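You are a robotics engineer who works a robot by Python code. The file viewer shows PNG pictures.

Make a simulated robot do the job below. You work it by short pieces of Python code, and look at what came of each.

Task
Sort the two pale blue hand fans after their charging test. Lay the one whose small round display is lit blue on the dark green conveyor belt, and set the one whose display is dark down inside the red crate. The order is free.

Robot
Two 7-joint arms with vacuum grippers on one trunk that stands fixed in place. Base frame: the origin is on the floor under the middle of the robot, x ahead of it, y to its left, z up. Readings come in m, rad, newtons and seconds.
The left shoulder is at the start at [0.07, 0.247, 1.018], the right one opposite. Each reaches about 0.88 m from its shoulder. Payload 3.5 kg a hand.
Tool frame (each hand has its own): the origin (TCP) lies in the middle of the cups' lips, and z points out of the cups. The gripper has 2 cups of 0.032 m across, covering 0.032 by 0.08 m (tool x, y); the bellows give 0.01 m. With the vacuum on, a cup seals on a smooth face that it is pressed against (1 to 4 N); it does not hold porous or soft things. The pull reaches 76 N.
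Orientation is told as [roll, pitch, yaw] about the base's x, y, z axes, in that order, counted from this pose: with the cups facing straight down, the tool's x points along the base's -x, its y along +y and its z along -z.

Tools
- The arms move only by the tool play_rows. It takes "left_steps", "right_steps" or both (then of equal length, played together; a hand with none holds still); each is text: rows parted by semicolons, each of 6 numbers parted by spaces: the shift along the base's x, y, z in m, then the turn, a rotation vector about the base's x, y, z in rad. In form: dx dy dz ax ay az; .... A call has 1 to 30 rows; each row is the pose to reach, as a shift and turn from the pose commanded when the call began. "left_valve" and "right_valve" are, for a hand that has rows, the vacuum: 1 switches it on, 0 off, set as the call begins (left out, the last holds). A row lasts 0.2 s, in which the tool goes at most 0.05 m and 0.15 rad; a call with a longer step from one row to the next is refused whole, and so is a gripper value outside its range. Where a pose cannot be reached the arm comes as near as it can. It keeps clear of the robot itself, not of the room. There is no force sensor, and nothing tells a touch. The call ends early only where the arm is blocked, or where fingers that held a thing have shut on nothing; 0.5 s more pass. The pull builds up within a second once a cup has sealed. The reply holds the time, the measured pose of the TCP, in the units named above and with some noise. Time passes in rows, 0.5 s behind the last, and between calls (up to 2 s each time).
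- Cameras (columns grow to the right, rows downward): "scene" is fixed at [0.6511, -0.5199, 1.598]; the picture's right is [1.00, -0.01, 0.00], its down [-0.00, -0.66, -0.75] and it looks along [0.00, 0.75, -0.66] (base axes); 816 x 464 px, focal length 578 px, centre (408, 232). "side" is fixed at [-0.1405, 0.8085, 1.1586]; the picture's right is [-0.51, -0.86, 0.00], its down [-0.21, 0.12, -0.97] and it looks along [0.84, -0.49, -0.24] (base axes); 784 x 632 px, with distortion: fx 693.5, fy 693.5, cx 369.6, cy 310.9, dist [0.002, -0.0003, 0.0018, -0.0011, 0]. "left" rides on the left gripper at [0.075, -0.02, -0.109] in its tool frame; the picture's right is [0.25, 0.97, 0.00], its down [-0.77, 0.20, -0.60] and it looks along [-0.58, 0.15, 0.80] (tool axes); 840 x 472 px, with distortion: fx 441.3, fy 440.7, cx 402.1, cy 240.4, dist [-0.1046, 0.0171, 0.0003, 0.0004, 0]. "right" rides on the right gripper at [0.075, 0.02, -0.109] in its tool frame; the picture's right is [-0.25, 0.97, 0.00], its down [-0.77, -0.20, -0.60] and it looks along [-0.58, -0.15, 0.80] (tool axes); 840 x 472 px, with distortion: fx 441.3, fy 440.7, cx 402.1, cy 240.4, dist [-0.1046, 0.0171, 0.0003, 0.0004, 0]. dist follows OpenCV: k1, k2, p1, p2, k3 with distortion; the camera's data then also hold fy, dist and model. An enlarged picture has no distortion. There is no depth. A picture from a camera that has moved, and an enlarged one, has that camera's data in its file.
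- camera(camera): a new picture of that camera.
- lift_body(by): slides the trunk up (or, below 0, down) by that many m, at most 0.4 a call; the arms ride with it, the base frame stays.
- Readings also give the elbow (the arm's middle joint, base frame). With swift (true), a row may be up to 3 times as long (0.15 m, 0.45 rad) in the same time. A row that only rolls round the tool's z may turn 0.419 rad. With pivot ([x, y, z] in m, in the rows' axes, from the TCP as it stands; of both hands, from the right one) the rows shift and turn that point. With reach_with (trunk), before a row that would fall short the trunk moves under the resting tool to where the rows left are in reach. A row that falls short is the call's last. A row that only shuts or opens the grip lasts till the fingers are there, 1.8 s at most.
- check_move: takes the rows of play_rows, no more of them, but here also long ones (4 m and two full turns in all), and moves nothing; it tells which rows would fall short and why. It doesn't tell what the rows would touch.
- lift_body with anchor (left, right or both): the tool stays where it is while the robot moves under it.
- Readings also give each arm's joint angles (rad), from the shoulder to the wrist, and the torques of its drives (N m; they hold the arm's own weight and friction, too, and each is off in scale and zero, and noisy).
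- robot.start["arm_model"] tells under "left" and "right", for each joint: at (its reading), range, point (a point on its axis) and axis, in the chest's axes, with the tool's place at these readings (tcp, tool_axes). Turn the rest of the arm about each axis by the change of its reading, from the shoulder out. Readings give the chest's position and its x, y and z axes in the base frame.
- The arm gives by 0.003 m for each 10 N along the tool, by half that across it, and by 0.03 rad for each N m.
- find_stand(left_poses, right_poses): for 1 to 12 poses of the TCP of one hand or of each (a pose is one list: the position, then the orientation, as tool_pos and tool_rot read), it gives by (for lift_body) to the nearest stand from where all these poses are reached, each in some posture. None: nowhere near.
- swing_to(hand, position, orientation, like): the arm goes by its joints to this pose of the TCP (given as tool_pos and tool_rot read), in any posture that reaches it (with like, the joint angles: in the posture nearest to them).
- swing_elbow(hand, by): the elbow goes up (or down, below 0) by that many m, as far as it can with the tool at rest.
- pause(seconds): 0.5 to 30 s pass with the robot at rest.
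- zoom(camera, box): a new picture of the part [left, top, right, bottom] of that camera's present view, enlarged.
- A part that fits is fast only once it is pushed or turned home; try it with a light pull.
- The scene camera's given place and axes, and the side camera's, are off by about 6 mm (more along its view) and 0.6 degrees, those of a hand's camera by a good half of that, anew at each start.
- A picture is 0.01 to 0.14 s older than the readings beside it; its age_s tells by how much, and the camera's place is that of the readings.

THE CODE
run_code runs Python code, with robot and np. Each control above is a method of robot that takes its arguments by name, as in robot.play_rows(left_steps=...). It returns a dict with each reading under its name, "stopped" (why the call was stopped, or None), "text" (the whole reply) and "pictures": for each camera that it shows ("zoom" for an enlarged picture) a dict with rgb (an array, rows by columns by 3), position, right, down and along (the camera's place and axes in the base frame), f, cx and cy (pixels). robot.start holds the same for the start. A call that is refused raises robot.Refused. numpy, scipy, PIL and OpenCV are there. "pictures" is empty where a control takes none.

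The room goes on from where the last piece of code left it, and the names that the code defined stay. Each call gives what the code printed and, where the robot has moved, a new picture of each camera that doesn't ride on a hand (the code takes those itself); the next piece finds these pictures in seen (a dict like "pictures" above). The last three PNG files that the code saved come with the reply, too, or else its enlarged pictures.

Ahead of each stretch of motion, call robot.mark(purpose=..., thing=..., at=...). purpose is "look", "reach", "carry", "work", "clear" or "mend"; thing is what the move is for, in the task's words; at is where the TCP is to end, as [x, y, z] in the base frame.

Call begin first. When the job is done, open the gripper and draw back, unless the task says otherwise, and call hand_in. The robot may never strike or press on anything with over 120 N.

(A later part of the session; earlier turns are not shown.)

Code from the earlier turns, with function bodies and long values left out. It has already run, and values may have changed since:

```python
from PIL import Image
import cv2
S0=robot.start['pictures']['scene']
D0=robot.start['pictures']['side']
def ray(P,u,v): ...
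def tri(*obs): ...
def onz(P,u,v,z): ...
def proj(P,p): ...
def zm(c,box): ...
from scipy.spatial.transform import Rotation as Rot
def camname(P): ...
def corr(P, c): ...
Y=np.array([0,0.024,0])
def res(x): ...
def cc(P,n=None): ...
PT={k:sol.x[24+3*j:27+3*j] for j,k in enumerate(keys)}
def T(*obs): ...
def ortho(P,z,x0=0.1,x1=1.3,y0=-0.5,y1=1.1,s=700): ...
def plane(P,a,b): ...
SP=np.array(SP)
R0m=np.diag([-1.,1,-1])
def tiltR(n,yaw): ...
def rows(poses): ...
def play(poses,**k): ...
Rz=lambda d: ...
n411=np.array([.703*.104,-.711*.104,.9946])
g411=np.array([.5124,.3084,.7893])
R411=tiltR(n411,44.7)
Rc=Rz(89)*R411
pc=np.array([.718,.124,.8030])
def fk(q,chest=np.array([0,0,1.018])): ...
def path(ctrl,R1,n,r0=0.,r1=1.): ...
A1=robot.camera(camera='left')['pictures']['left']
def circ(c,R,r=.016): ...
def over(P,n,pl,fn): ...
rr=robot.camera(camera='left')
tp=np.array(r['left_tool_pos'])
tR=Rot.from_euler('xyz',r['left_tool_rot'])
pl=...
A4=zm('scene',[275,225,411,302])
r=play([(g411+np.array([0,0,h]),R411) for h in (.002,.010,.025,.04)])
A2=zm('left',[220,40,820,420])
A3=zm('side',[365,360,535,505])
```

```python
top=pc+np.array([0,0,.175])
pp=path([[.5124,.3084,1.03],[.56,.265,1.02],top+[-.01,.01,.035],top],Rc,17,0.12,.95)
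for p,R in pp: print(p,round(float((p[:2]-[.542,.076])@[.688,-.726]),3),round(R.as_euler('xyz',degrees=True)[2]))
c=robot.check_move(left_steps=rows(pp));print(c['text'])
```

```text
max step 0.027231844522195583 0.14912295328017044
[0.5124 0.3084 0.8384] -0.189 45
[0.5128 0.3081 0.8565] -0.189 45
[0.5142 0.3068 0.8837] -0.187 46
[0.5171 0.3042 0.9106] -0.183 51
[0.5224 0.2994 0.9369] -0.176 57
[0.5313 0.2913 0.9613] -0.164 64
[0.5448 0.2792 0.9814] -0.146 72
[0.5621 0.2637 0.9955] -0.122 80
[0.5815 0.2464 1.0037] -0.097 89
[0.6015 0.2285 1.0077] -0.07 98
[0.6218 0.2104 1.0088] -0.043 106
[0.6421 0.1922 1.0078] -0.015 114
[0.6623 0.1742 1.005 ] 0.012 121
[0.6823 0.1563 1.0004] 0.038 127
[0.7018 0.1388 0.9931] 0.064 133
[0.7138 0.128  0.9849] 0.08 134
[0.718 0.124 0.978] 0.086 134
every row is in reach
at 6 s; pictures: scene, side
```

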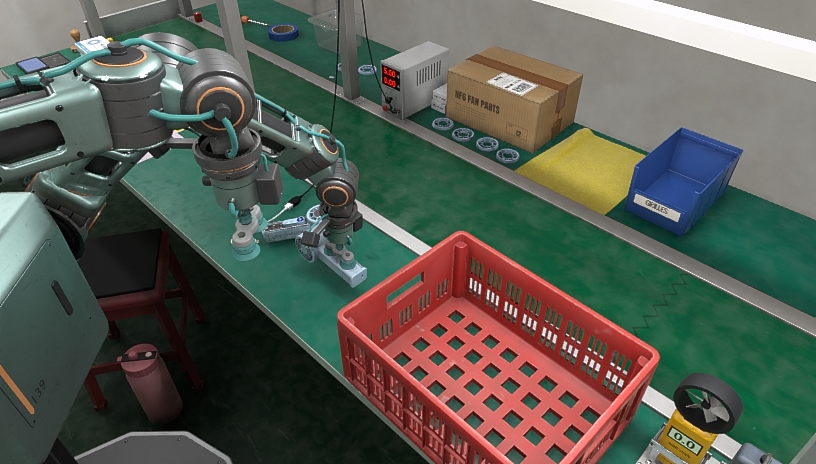

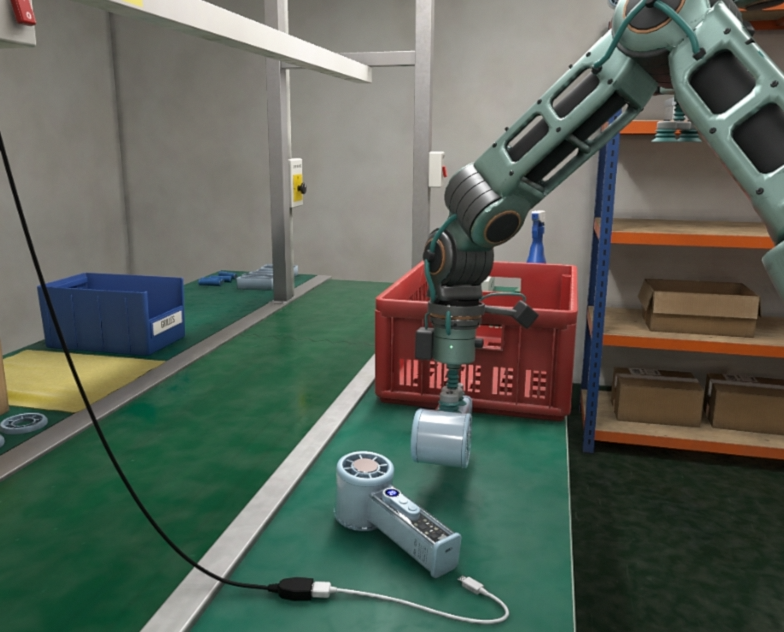

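```python
r=play(pp)
A1=robot.camera(camera='left')['pictures']['left'];Image.fromarray(A1['rgb']).save('A1.png')
A3=zm('side',[410,200,590,340]);Image.fromarray(A3['rgb']).save('b.png')
A5=robot.camera(camera='right')['pictures']['right'];Image.fromarray(A5['rgb']).save('c.png')
```

```text
time_s: 9.7
left_tool_pos: [0.7176, 0.1239, 0.9772]
left_tool_rot: [0.105, 0.001, 2.33]
left_joint angles: [1.998, -0.155, 0.15, 0.421, 0.208, -1.635, 2.328]
left_joint torques: [-23.11, -6.59, 1.25, 15.61, -0.12, -0.05, -0.06]
left_elbow: [0.4058, 0.1886, 1.1375]
right_tool_pos: [0.4587, -0.0051, 1.1556]
right_tool_rot: [0.0, 0.0, -0.001]
right_joint angles: [2.909, -0.129, 0.595, 1.428, 0.199, -1.447, 0.408]
right_joint torques: [12.33, 7.7, 2.71, -8.76, -0.02, -0.05, -0.01]
right_elbow: [0.1772, -0.1824, 1.3556]
left joints allow a turn about the tool's z of: [2.618, -0.873]
trunk travel left (down, up): [-0.514, 0.326]
chest position: [-0.0008, 0.0003, 1.0181]
chest axes: [[1.0, 0.0, 0.0001], [0.0, 1.0, 0.0], [-0.0001, 0.0, 1.0]]
cmd [0.718 0.124 0.978] [ 0.1042 -0.      2.3335]
at 10 s; pictures: scene, side, A1.png, b.png, c.png
```

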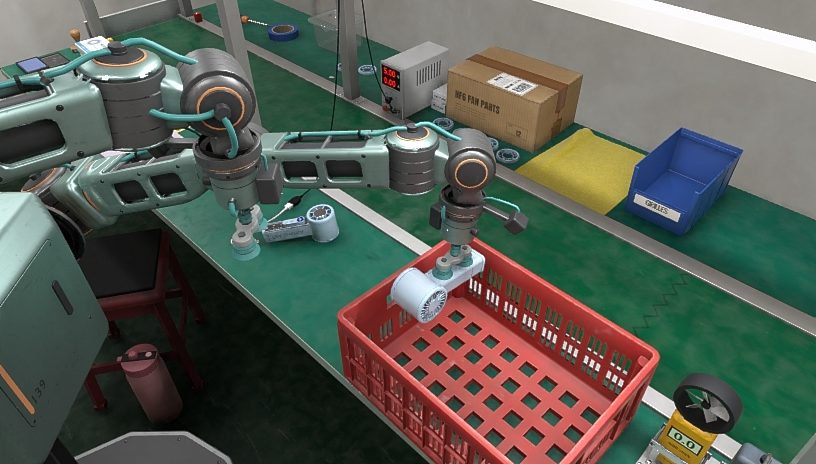

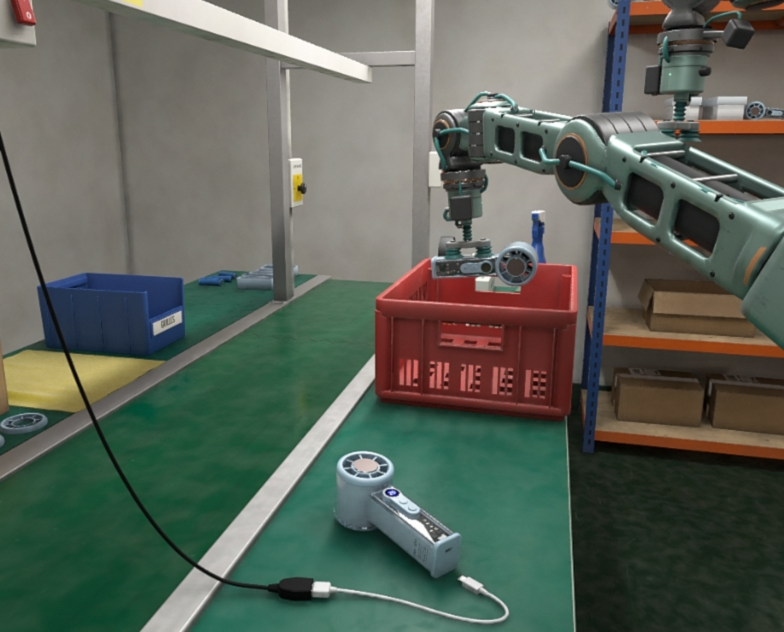

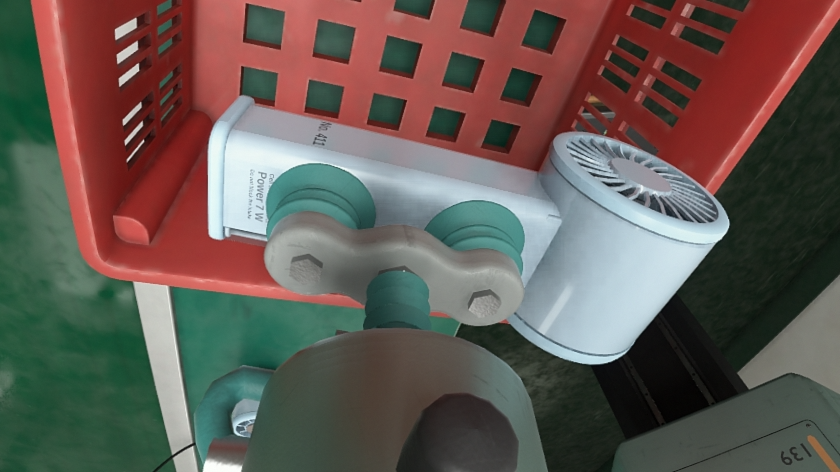

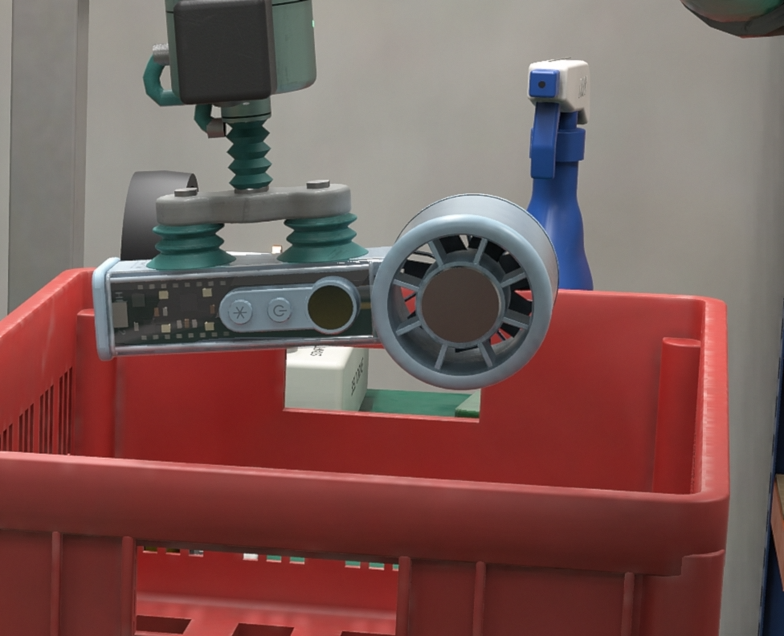

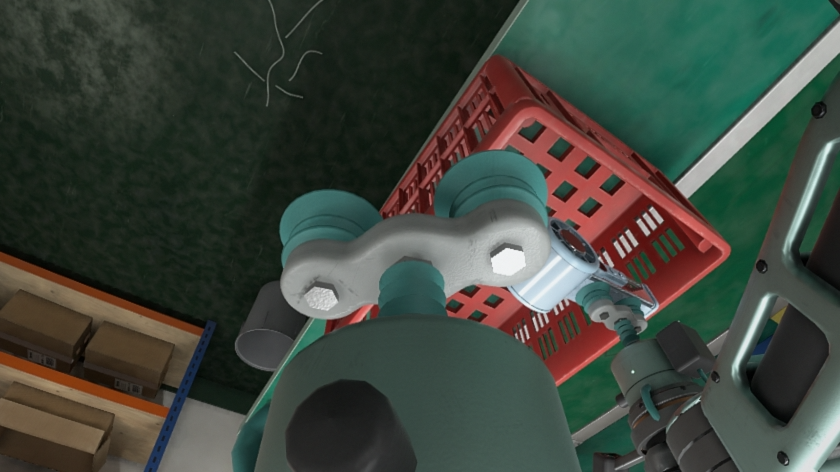

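```python
B1=zm('left',[220,0,580,170])
fl=[np.array(p) for p in ([0.7542,0.208,0.7656],[0.7842,0.1771,0.765],[0.7657,0.1605,0.7639],[0.8123,0.1458,0.7653],[0.7473,0.1429,0.7676])]
over(B1,'left',[((255,255,0),fl)],'a.png')
print([proj(cc(B1,'left'),p) for p in fl])
B2=zm('scene',[420,300,556,377]);over(B2,'scene',[((255,255,0),fl)],'b.png')
print([proj(cc(B2,'scene'),p) for p in fl])
```

```text
[array([ 63.0043, 207.1542]), array([67.3748, 53.4536]), array([157.5916,  78.3785]), array([  78.5039, -123.4433]), array([245.1977, 103.4447])]
[array([269.6533,  97.7137]), array([373.7071, 173.2228]), array([319.1489, 217.9977]), array([476.5199, 251.2577]), array([264.8111, 256.3964])]
at 10 s; pictures: a.png, b.png
```

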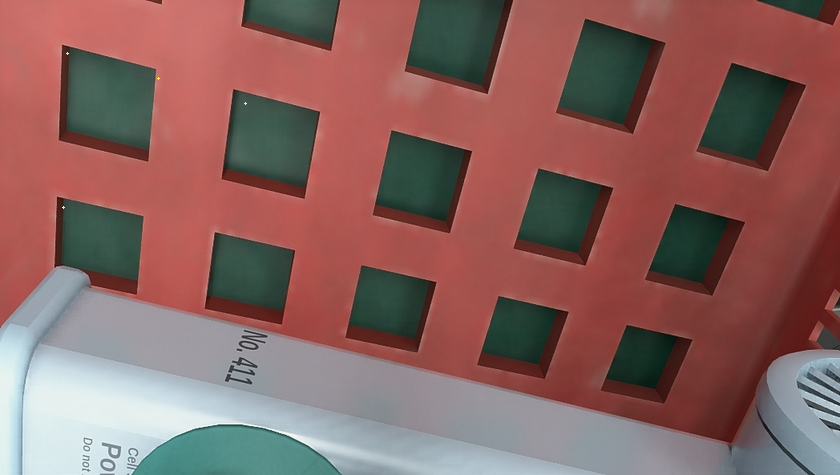

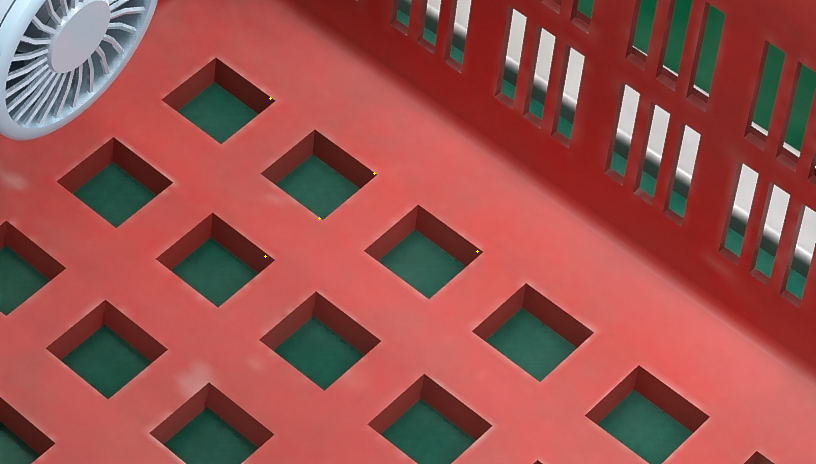

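```python
for a,b in [((57,197),(276,100)),((62,44),(378,174)),((159,68),(320,220)),((149,161),(261,174)),((59,140),(315,130)),((233,89),(275,261)),((320,111),(217,308)),((305,198),(156,260)),((221,179),(213,213))]:
    print(tri((cc(B1,'left'),*a),(cc(B2),*b)))
# bench: lower ends of the holes' far vertical edges
p=tri((cc(B1,'left'),59,140),(cc(B2),315,130))[0]
for dz in (.008,.010,.012,.014): print(dz,proj(cc(B2),p-[0,0,dz]))
# fan's lowest points relative to the TCP
Q=cc(A3);nd=Rc.apply([1,0,0])
for uv,off in [((463,389),.028),((107,360),.016),((463,215),.028),((460,304),.034)]:
    o,d=ray(Q,*uv);p=o+d*((top+off*nd-o)@nd)/(d@nd);print(p-top)
print(proj(Q,top+Rc.apply(Y)),proj(Q,top-Rc.apply(Y)))
```

```text
(array([0.7568, 0.2082, 0.7639]), [0.0005, 0.0005])
(array([0.7861, 0.177 , 0.7645]), [0.0006, 0.0006])
(array([0.7667, 0.1585, 0.7648]), [0.001, 0.001])
(array([0.7495, 0.1779, 0.764 ]), [0.0004, 0.0004])
(array([0.7682, 0.1962, 0.7632]), [0.0005, 0.0005])
(array([0.7512, 0.1444, 0.7632]), [0.0005, 0.0005])
(array([0.7324, 0.1265, 0.7635]), [0.0007, 0.0007])
(array([0.7147, 0.145 , 0.7636]), [0.0003, 0.0003])
(array([0.7335, 0.1633, 0.7631]), [0.0004, 0.0004])
0.008 [314.9454 147.2169]
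0.01 [314.5459 151.3316]
0.012 [314.1473 155.4367]
0.014 [313.7497 159.5322]
[-0.0754 -0.0333 -0.0388]
[ 0.0263  0.0473 -0.0378]
[-0.0731 -0.0312  0.0227]
[-0.078  -0.0275 -0.0076]
[323.8681 253.4975] [192.3258 261.1854]
at 10 s; pictures: none, as the robot has not moved
```

```python
pc=np.array([.718,.124,.8012])
robot.mark(purpose='carry',thing='hand fan with the dark display',at=pc.tolist())
r=play([(pc+np.array([0,0,h]),Rc) for h in (.162,.138,.108,.078,.052,.031,.016,.007,.0025,0)])
A1=robot.camera(camera='left')['pictures']['left'];Image.fromarray(A1['rgb']).save('A1.png')
A4=zm('scene',[350,260,560,400]);Image.fromarray(A4['rgb']).save('b.png')
```

```text
time_s: 11.8
left_tool_pos: [0.7193, 0.1238, 0.8026]
left_tool_rot: [0.106, 0.001, 2.33]
left_joint angles: [1.845, -0.134, 0.222, 0.646, 0.29, -1.25, 2.251]
left_joint torques: [-24.58, -5.37, 1.07, 15.69, -0.13, 0.03, -0.08]
left_elbow: [0.4168, 0.192, 1.0816]
right_tool_pos: [0.4591, -0.005, 1.1554]
right_tool_rot: [0.0, 0.0, -0.001]
right_joint angles: [2.909, -0.129, 0.595, 1.428, 0.199, -1.447, 0.408]
right_joint torques: [12.75, 7.31, 3.07, -8.68, -0.01, -0.05, 0.0]
right_elbow: [0.1772, -0.1824, 1.3556]
left joints allow a turn about the tool's z of: [6.109, -1.222]
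trunk travel left (down, up): [-0.514, 0.326]
chest position: [-0.0005, 0.0004, 1.0181]
chest axes: [[1.0, 0.0, -0.0002], [0.0, 1.0, -0.0001], [0.0002, 0.0001, 1.0]]
cmd [0.718  0.124  0.8012] [ 0.1042 -0.      2.3335]
at 12 s; pictures: scene, side, A1.png, b.png
```

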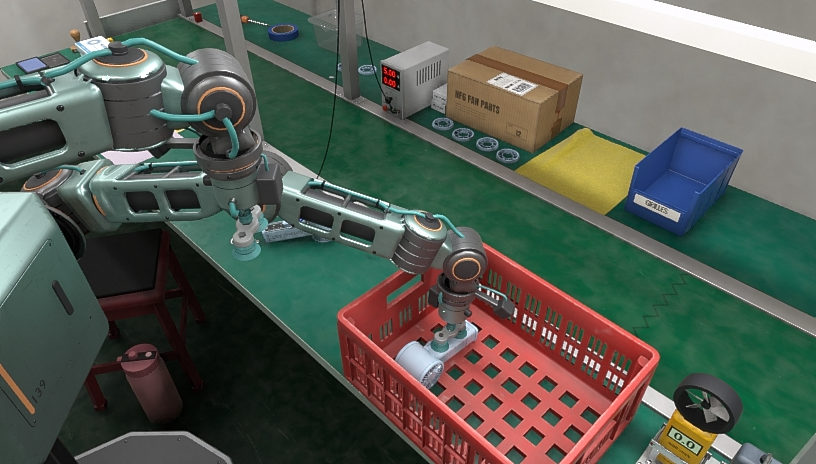

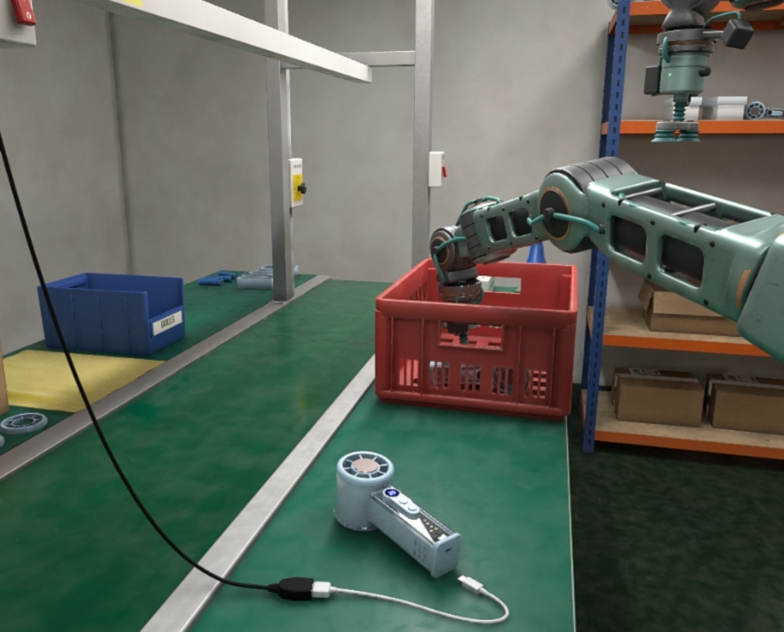

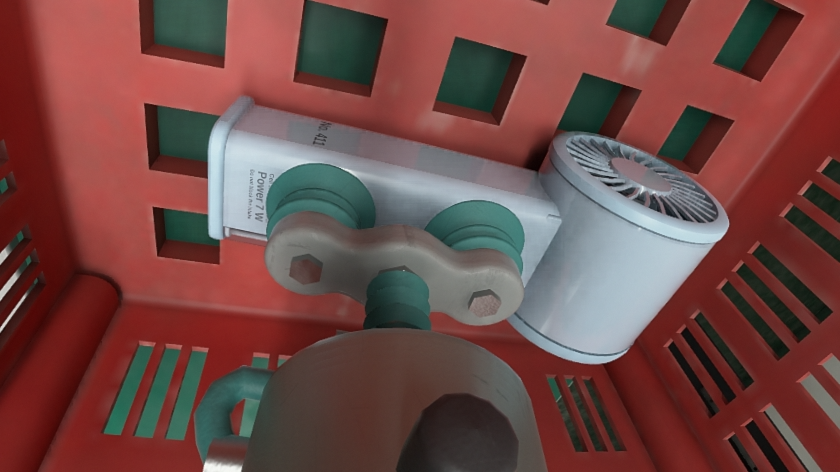

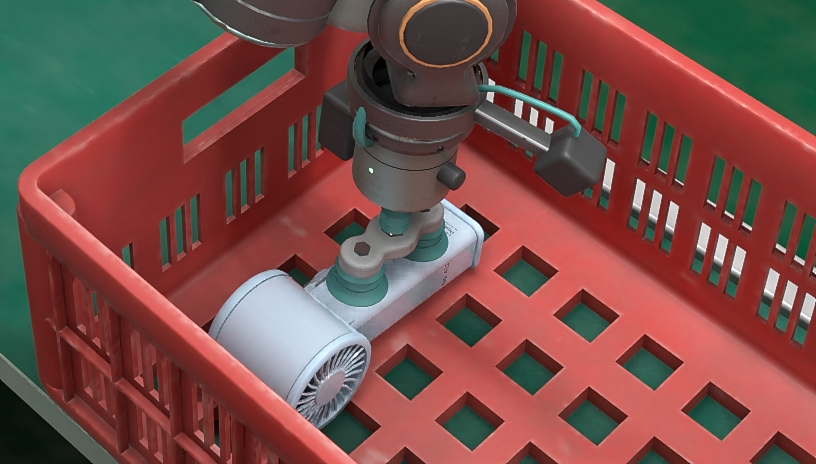

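```python
up=pc+np.array([0,0,.13])
robot.mark(purpose='clear',thing='hand fan with the dark display',at=up.tolist())
r=play([(pc+[0,0,.0005],Rc)],left_valve=0)
print(r['left_joint torques'])
if r['left_joint torques'][0]>10:
    r=play([(pc+np.array([0,0,h]),Rc) for h in (.005,.018,.042,.074,.106,.13)])
A1=robot.camera(camera='left')['pictures']['left'];Image.fromarray(A1['rgb']).save('A1.png')
A4=zm('scene',[350,260,560,400]);Image.fromarray(A4['rgb']).save('b.png')
```

```text
time_s: 12.6
left_tool_pos: [0.7171, 0.1231, 0.8003]
left_tool_rot: [0.106, 0.001, 2.33]
left_joint angles: [1.848, -0.133, 0.225, 0.656, 0.291, -1.243, 2.251]
left_joint torques: [26.55, -0.27, 0.83, -7.27, -0.05, -0.02, -0.09]
left_elbow: [0.4168, 0.1935, 1.0876]
right_tool_pos: [0.459, -0.0051, 1.1554]
right_tool_rot: [0.0, 0.0, -0.001]
right_joint angles: [2.909, -0.129, 0.595, 1.428, 0.199, -1.447, 0.408]
right_joint torques: [12.66, 7.06, 3.05, -8.9, -0.02, -0.06, 0.0]
right_elbow: [0.1772, -0.1824, 1.3556]
left joints allow a turn about the tool's z of: [6.109, -1.222]
trunk travel left (down, up): [-0.514, 0.326]
chest position: [-0.0006, 0.0003, 1.0181]
chest axes: [[1.0, 0.0, -0.0001], [0.0, 1.0, 0.0], [0.0001, 0.0, 1.0]]
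cmd [0.718  0.124  0.8017] [ 0.1042 -0.      2.3335]
[26.55, -0.27, 0.83, -7.27, -0.05, -0.02, -0.09]
time_s: 14.3
left_tool_pos: [0.7183, 0.1237, 0.9292]
left_tool_rot: [0.106, 0.001, 2.33]
left_joint angles: [2.0, -0.143, 0.182, 0.572, 0.22, -1.484, 2.32]
left_joint torques: [25.25, 0.38, 0.2, -8.04, -0.12, -0.07, -0.06]
left_elbow: [0.4067, 0.1901, 1.1355]
right_tool_pos: [0.4591, -0.005, 1.1554]
right_tool_rot: [0.0, 0.0, -0.001]
right_joint angles: [2.909, -0.129, 0.595, 1.429, 0.199, -1.447, 0.408]
right_joint torques: [13.02, 7.3, 2.86, -8.86, -0.01, -0.07, -0.01]
right_elbow: [0.1772, -0.1824, 1.3556]
left joints allow a turn about the tool's z of: [2.967, -1.047]
trunk travel left (down, up): [-0.514, 0.326]
chest position: [-0.0005, 0.0004, 1.0181]
chest axes: [[1.0, 0.0, -0.0002], [0.0, 1.0, -0.0001], [0.0002, 0.0001, 1.0]]
cmd [0.718  0.124  0.9312] [ 0.1042 -0.      2.3335]
at 14 s; pictures: scene, side, A1.png, b.png
```

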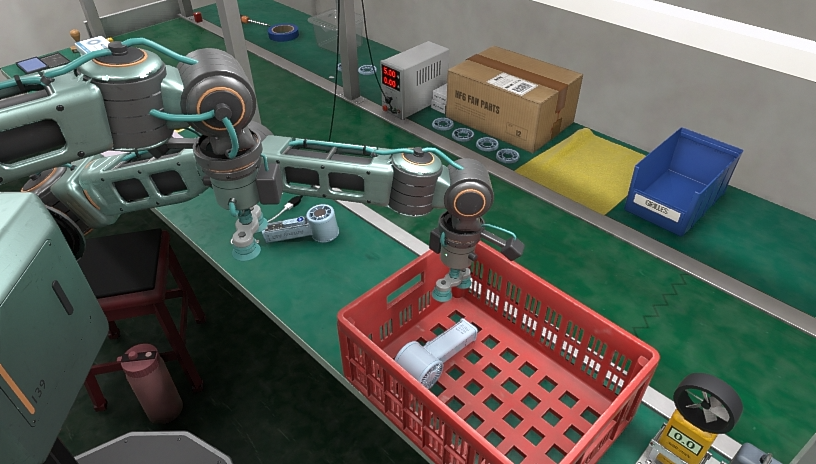

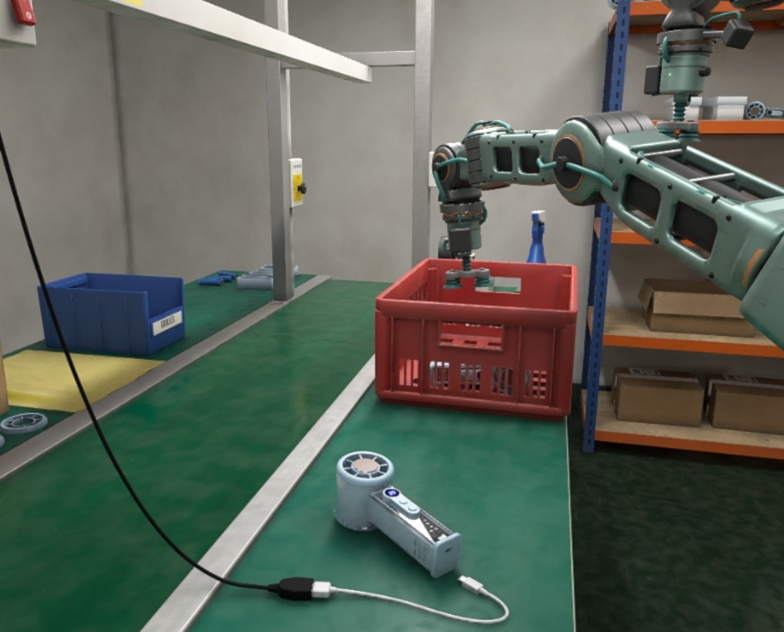

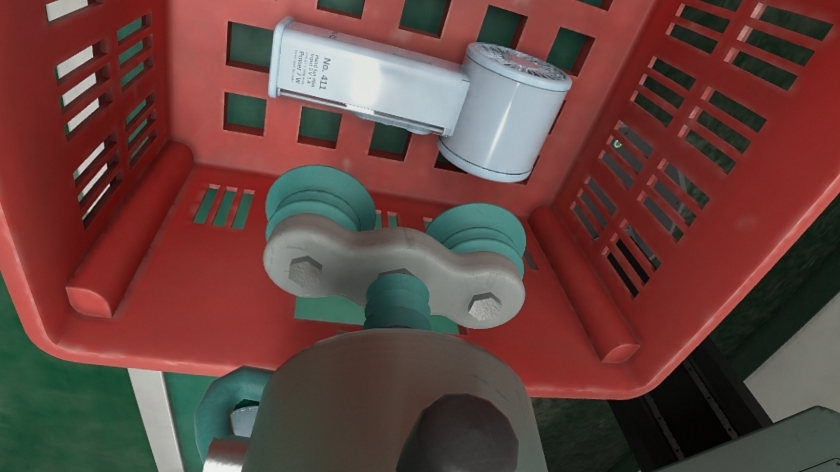

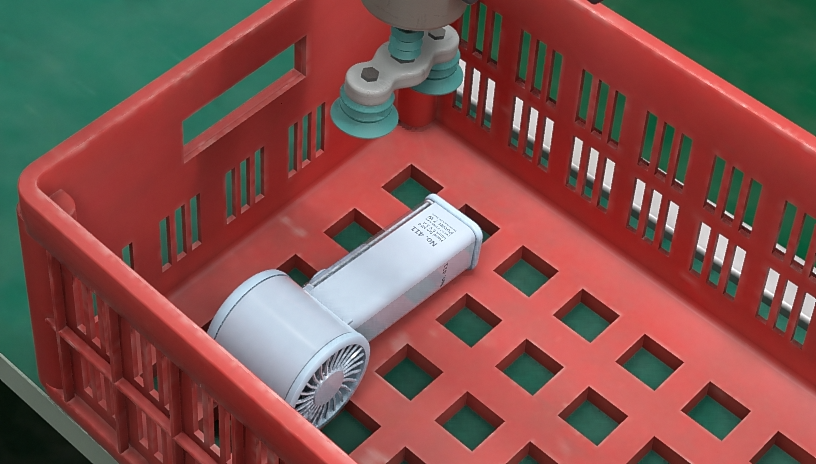

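```python
a420=np.array([.991,.133,0]);tl_=np.radians(5.7)
n420=-a420*np.sin(tl_)+np.array([0,0,np.cos(tl_)])
R420=tiltR(n420,150);disc=np.array([.4543,.4668,.8164])
g420=disc+R420.apply(Y)
pre=g420+.03*n420
pp=path([[.70,.145,1.01],[.56,.32,.98],pre+.13*n420,pre],R420,16,0.1,.9)
for p,R in pp: print(p,round(float((p[:2]-[.542,.076])@[.688,-.726]),3))
Rb=Rz(-50)*R420;db=np.array([.69,.585,.8164]);pb=db+Rb.apply(Y)
w=pb+Rb.apply([0,0,.19]);print(pb,w,np.linalg.norm(w-[.07,.247,1.018]))
print(robot.check_move(left_steps=rows(pp+[(g420,R420),(g420+[0,0,.05],R420),(pb+[0,0,.05],Rb),(pb,Rb)]))['text'])
```

```text
max step 0.03617534684291581 0.03636767269965077
[0.7144 0.1283 0.9419] 0.081
[0.703  0.1421 0.9577] 0.063
[0.6814 0.1679 0.9708] 0.029
[0.6584 0.195  0.9772] -0.006
[0.6349 0.2224 0.9798] -0.042
[0.6112 0.2497 0.98  ] -0.078
[0.5873 0.2768 0.9781] -0.115
[0.5633 0.3036 0.9744] -0.151
[0.5394 0.3301 0.9687] -0.186
[0.5156 0.3562 0.9607] -0.222
[0.4924 0.3816 0.9496] -0.256
[0.4704 0.4056 0.9339] -0.289
[0.4517 0.4266 0.9114] -0.317
[0.4404 0.4409 0.8804] -0.335
[0.4387 0.445  0.8568] -0.339
[0.4394 0.4456 0.8448] -0.339
[0.6664 0.5808 0.8149] [0.6525 0.5935 1.004 ] 0.6778881144526175
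every row is in reach
at 14 s; pictures: scene, side
```

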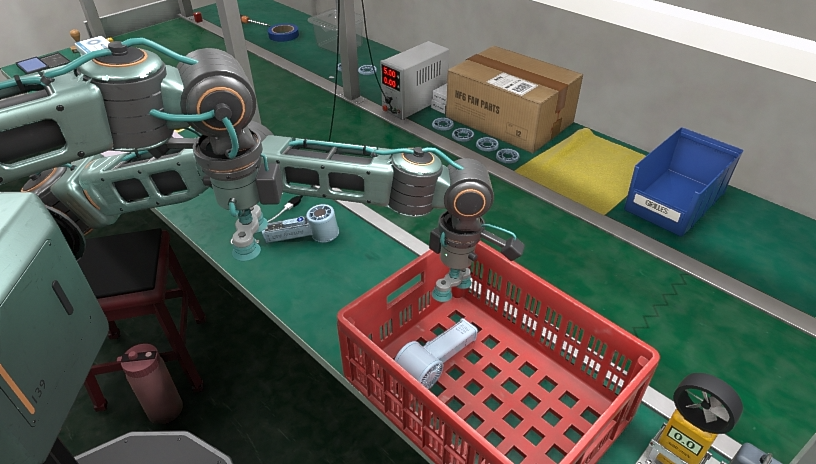

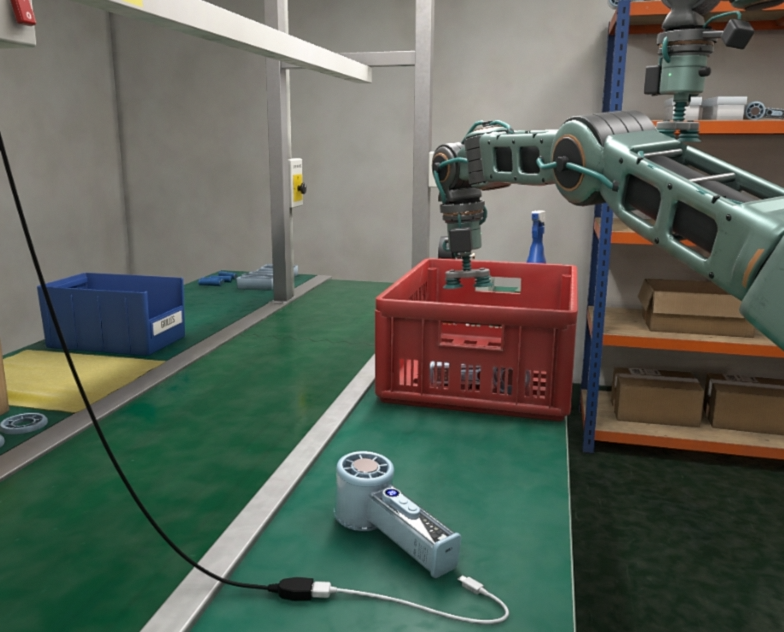

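```python
robot.mark(purpose='reach',thing='hand fan with the lit blue display',at=g420.tolist())
r=play(pp)
```

```text
time_s: 17.9
left_tool_pos: [0.4379, 0.4463, 0.8458]
left_tool_rot: [-0.063, 0.077, 2.615]
left_joint angles: [2.744, 0.456, -0.272, 2.086, 0.286, -0.415, 2.026]
left_joint torques: [13.03, -9.34, 2.27, -4.31, -0.07, 0.2, -0.09]
left_elbow: [0.2191, 0.411, 1.2979]
right_tool_pos: [0.459, -0.0047, 1.1554]
right_tool_rot: [0.0, 0.0, -0.001]
right_joint angles: [2.909, -0.129, 0.595, 1.428, 0.199, -1.447, 0.408]
right_joint torques: [12.66, 7.02, 3.06, -8.89, -0.03, -0.1, 0.0]
right_elbow: [0.1772, -0.1824, 1.3556]
left joints allow a turn about the tool's z of: [5.236, -1.047]
trunk travel left (down, up): [-0.514, 0.326]
chest position: [-0.0005, 0.0006, 1.0179]
chest axes: [[1.0, 0.0, -0.0002], [0.0, 1.0, -0.0003], [0.0002, 0.0003, 1.0]]
cmd [0.4394 0.4456 0.8448] [-0.0609  0.0787  2.6156]
at 18 s; pictures: scene, side
```

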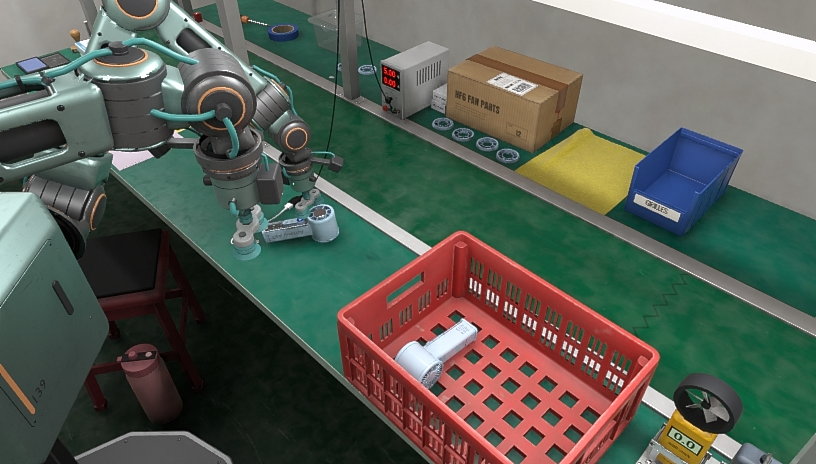

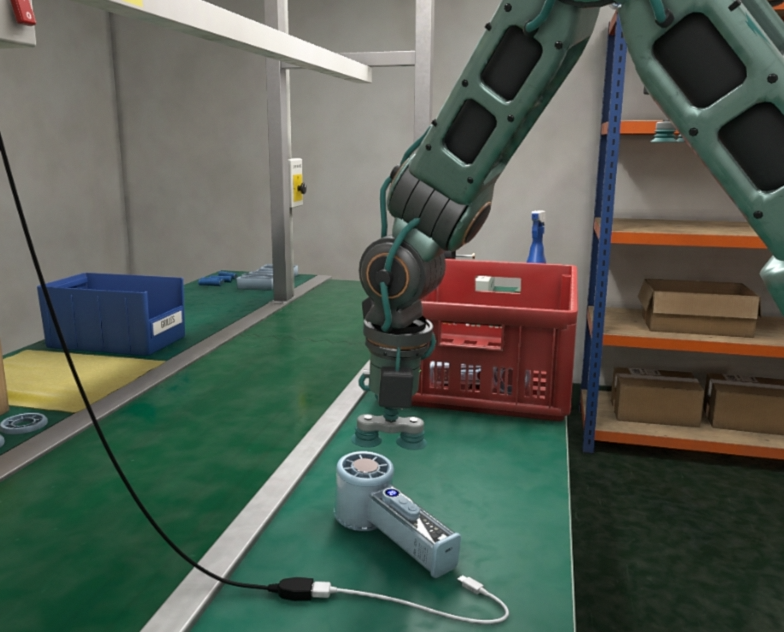

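```python
pl=[((255,0,0),circ(disc,R420,.0135)+[disc]),((255,255,0),circ(pre+R420.apply(Y),R420)+circ(pre-R420.apply(Y),R420)),((255,0,255),list(SP))]
A2=zm('left',[180,30,600,290]);over(A2,'left',pl,'a.png')
A3=zm('side',[310,395,440,500]);over(A3,'side',pl,'b.png')
A4=zm('scene',[255,170,391,247]);over(A4,'scene',pl,'c.png')
print(A2['position'],pre+R420.apply(R0m@[.075,-.02,-.109]))
```

```text
[0.503  0.4248 0.9609] [0.5033 0.424  0.9604]
at 18 s; pictures: a.png, b.png, c.png
```

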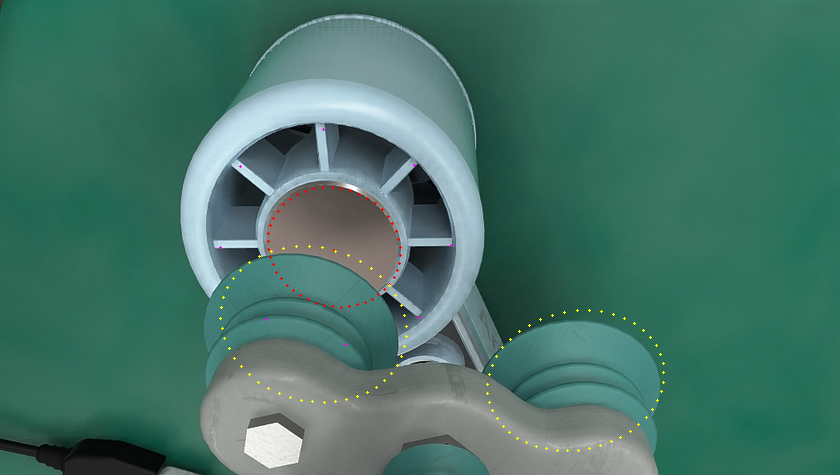

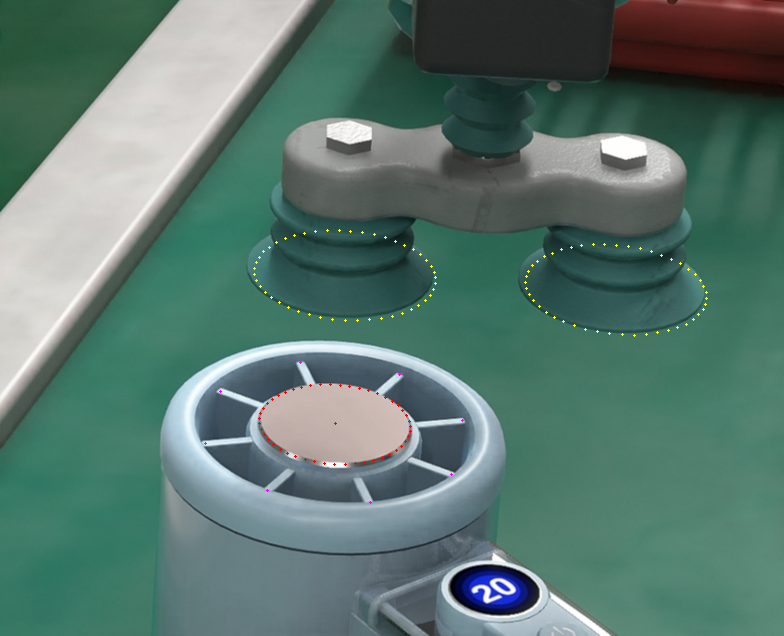

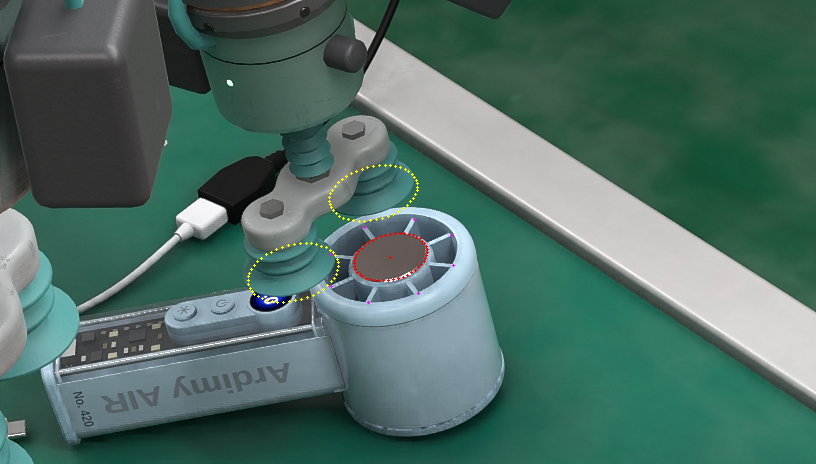

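```python
g420=g420+np.array([.0007,-.0005,0])
r=play([(g420+h*n420,R420) for h in (.019,.009,.003,0,-.0025)],left_valve=1)
A2=zm('left',[180,30,600,290]);A3=zm('side',[310,410,470,585]);A4=zm('scene',[255,170,391,247])
```

```text
time_s: 19.2
left_tool_pos: [0.4432, 0.4454, 0.8153]
left_tool_rot: [-0.087, 0.076, 2.614]
left_joint angles: [2.656, 0.473, -0.248, 2.086, 0.278, -0.316, 2.04]
left_joint torques: [-1.52, -2.33, -0.69, 0.75, -0.18, -0.18, -0.04]
left_elbow: [0.2406, 0.4167, 1.2817]
right_tool_pos: [0.4584, -0.0057, 1.1549]
right_tool_rot: [0.0, 0.0, -0.001]
right_joint angles: [2.909, -0.131, 0.595, 1.428, 0.199, -1.447, 0.408]
right_joint torques: [12.66, 7.26, 3.13, -8.67, -0.02, 0.04, 0.01]
right_elbow: [0.1772, -0.1824, 1.3556]
left joints allow a turn about the tool's z of: [5.236, -1.047]
trunk travel left (down, up): [-0.514, 0.326]
chest position: [-0.0012, -0.0002, 1.0181]
chest axes: [[1.0, 0.0001, 0.0006], [-0.0001, 1.0, 0.0005], [-0.0006, -0.0005, 1.0]]
cmd [0.4433 0.4456 0.8125] [-0.0609  0.0787  2.6156]
at 19 s; pictures: scene, side, 080_zoom.png, 081_zoom.png, 082_zoom.png
```

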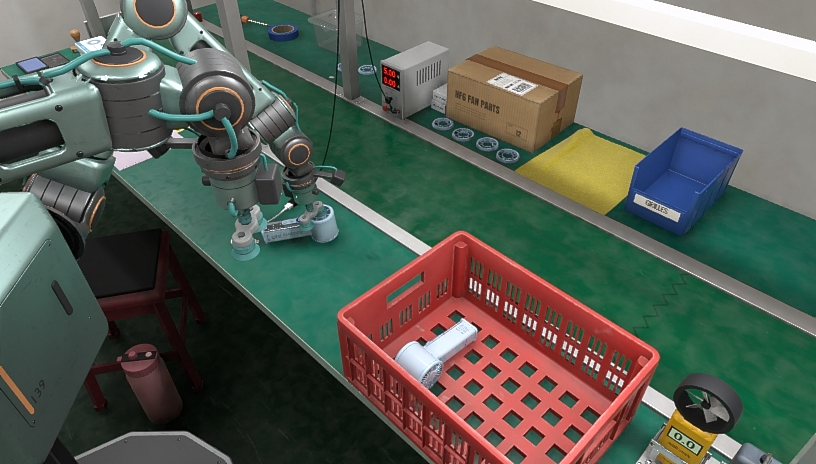

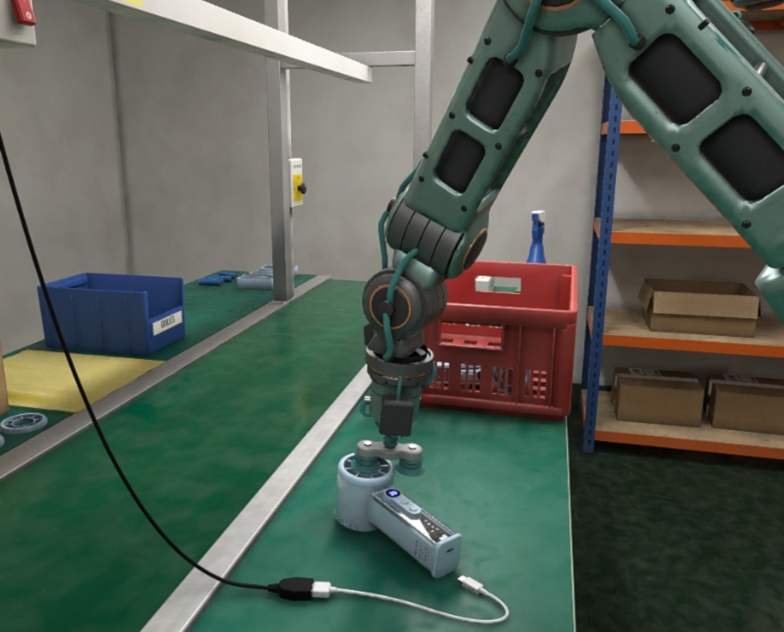

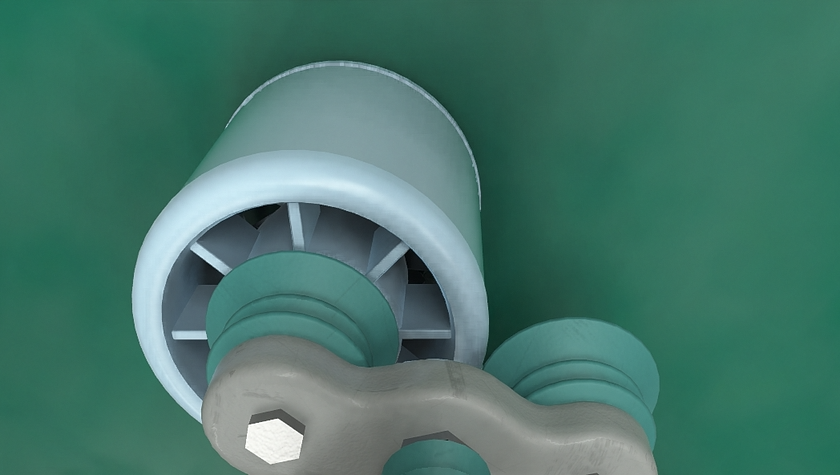

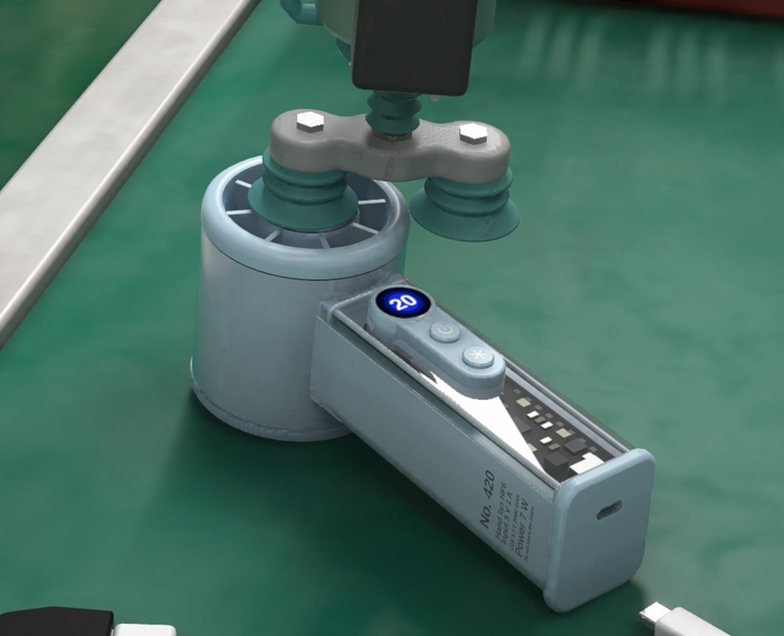

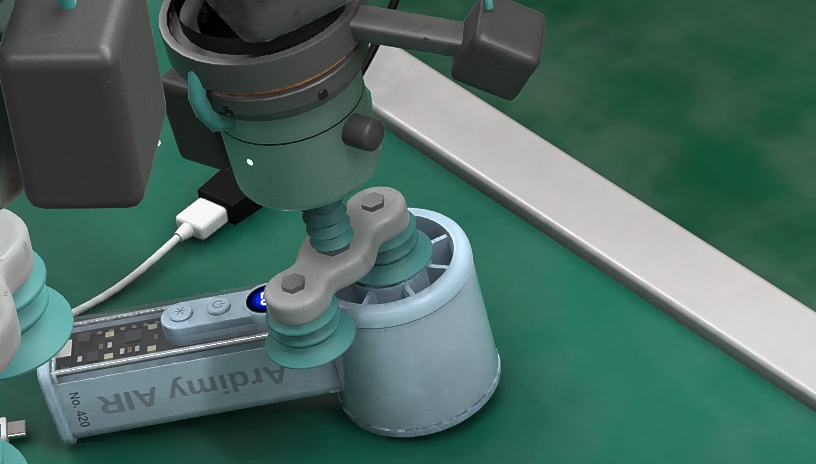

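```python
robot.mark(purpose='carry',thing='hand fan with the lit blue display',at=pb.tolist())
r=play([(g420+np.array([0,0,h]),R420) for h in (.001,.006,.014,.023,.03)])
A2=zm('left',[180,30,600,290]);A3=zm('side',[310,390,470,585]);A4=zm('scene',[255,170,391,247])
```

```text
time_s: 20.5
left_tool_pos: [0.4435, 0.445, 0.8459]
left_tool_rot: [-0.067, 0.076, 2.618]
left_joint angles: [2.733, 0.452, -0.26, 2.073, 0.29, -0.417, 2.039]
left_joint torques: [-0.75, -3.4, -0.36, 0.09, -0.03, -0.2, -0.11]
left_elbow: [0.223, 0.408, 1.2997]
right_tool_pos: [0.4573, -0.0047, 1.1543]
right_tool_rot: [0.0, 0.0, -0.001]
right_joint angles: [2.909, -0.131, 0.595, 1.428, 0.199, -1.447, 0.408]
right_joint torques: [12.91, 7.3, 2.99, -8.76, -0.02, -0.02, 0.0]
right_elbow: [0.1765, -0.1819, 1.3537]
left joints allow a turn about the tool's z of: [5.236, -1.047]
trunk travel left (down, up): [-0.514, 0.326]
chest position: [-0.0006, 0.0002, 1.0179]
chest axes: [[1.0, 0.0, -0.0001], [0.0, 1.0, 0.0002], [0.0001, -0.0002, 1.0]]
cmd [0.4431 0.4455 0.8449] [-0.0609  0.0787  2.6156]
at 20 s; pictures: scene, side, 085_zoom.png, 086_zoom.png, 087_zoom.png
```

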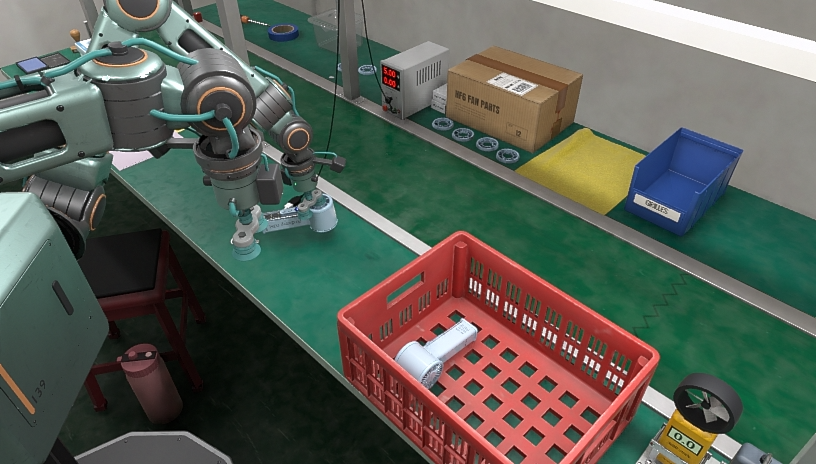

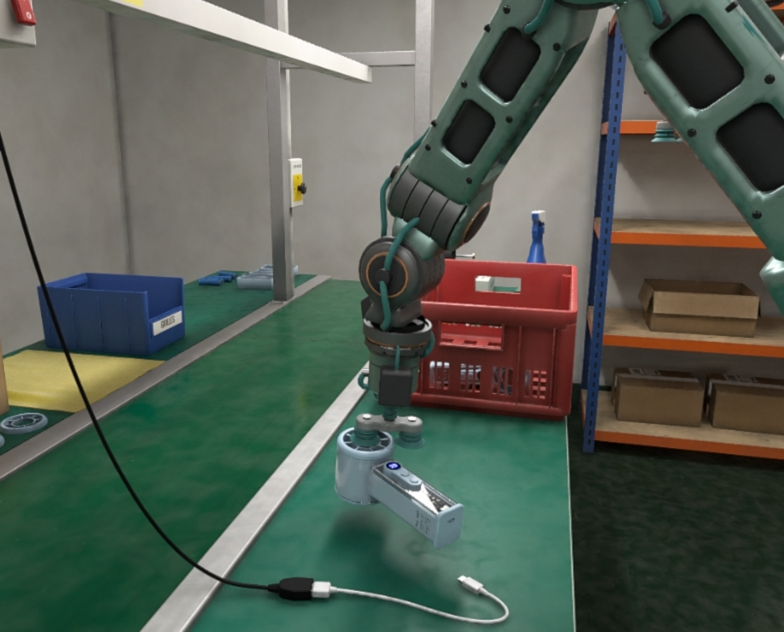

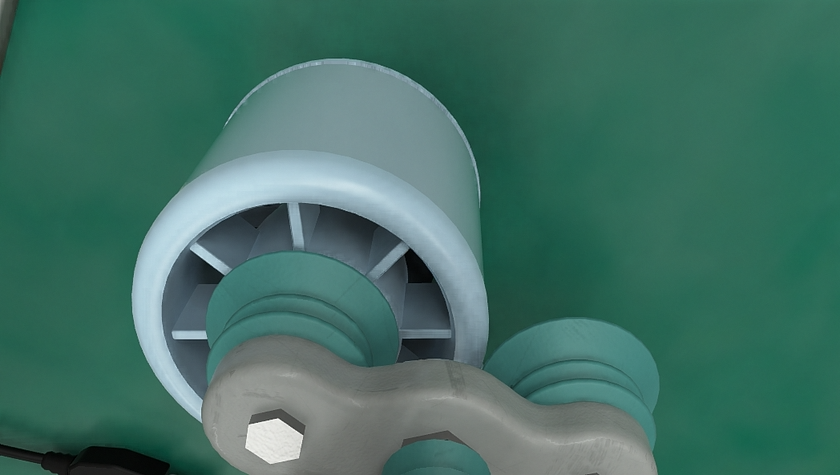

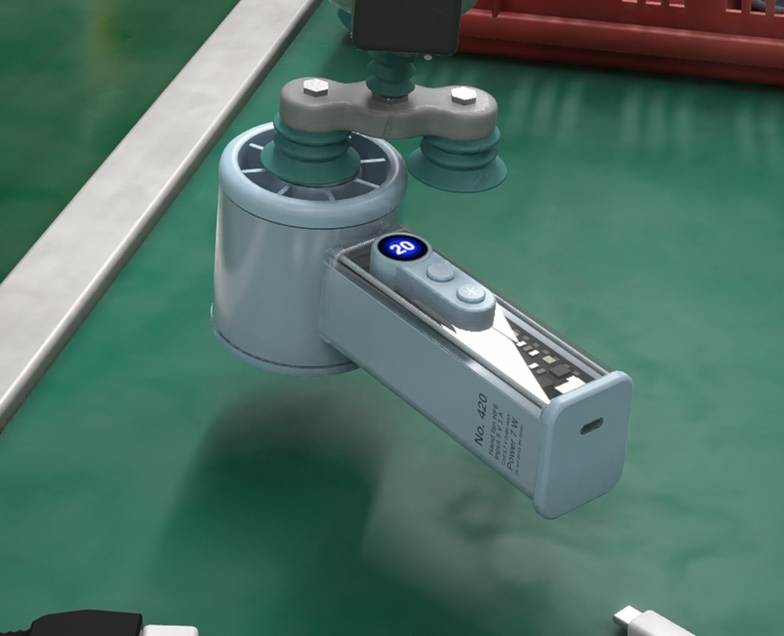

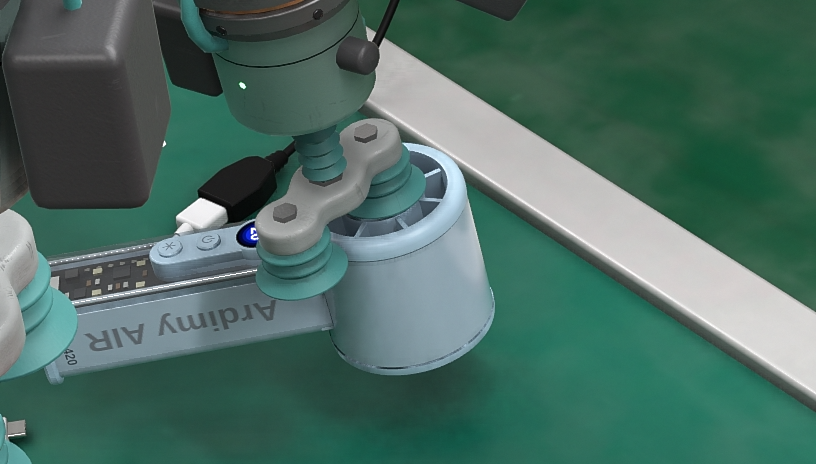

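```python
pp=path([g420+[.01,.005,.075],pb+[-.01,-.005,.085],pb+[0,0,.05],pb+[0,0,.006]],Rb,15,0.05,.88)+[(pb+[0,0,.002],Rb),(pb+[0,0,-.0005],Rb)]
he=R420.inv().apply(np.array([.328,.450,.765])-g420)
cab=np.array([[.38,.6,.76],[.4017,.6301,.7604],[.4221,.6601,.7774],[.447,.6957,.8253],[.4691,.7275,.9073]])
dmin=min(np.linalg.norm(cab-(p+R.apply(he)),axis=1).min() for p,R in pp);print('cable gap',dmin,'handle end',pb+Rb.apply(he))
c=robot.check_move(left_steps=rows(pp))['text'];print(c)
if dmin>.08 and 'every row' in c:
    r=play(pp)
    A1=robot.camera(camera='left')['pictures']['left'];Image.fromarray(A1['rgb']).save('A1.png')
    u,v=proj(cc(D0),pb+[-.03,.03,-.03]);A3=zm('side',[int(u-90),int(v-70),int(u+90),int(v+70)]);Image.fromarray(A3['rgb']).save('b.png')
    u,v=proj(cc(S0),pb+[-.03,.03,-.03]);A4=zm('scene',[int(u-68),int(v-39),int(u+68),int(v+39)]);Image.fromarray(A4['rgb']).save('c.png')
```

```text
max step 0.023302473722966358 0.09656850699467576
cable gap 0.10245360739480984 handle end [0.5959 0.6718 0.765 ]
every row is in reach
time_s: 24.5
left_tool_pos: [0.6675, 0.5804, 0.8174]
left_tool_rot: [-0.069, 0.081, 1.739]
left_joint angles: [1.887, 0.545, -0.091, 0.6, -0.066, -1.206, 1.257]
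left_joint torques: [-1.39, -3.73, 0.6, 5.47, -0.26, -0.26, -0.13]
left_elbow: [0.3719, 0.433, 1.0844]
right_tool_pos: [0.4568, -0.005, 1.1543]
right_tool_rot: [0.0, 0.0, -0.001]
right_joint angles: [2.909, -0.129, 0.595, 1.429, 0.199, -1.447, 0.408]
right_joint torques: [12.79, 7.56, 3.1, -8.94, -0.03, -0.09, 0.0]
right_elbow: [0.175, -0.1821, 1.3558]
left joints allow a turn about the tool's z of: [4.712, -2.443]
trunk travel left (down, up): [-0.514, 0.326]
chest position: [-0.0011, -0.0001, 1.018]
chest axes: [[1.0, 0.0001, 0.0004], [-0.0001, 1.0, 0.0004], [-0.0004, -0.0004, 1.0]]
cmd [0.6664 0.5808 0.8144] [-0.0609  0.0787  1.7429]
at 24 s; pictures: scene, side, A1.png, b.png, c.png
```

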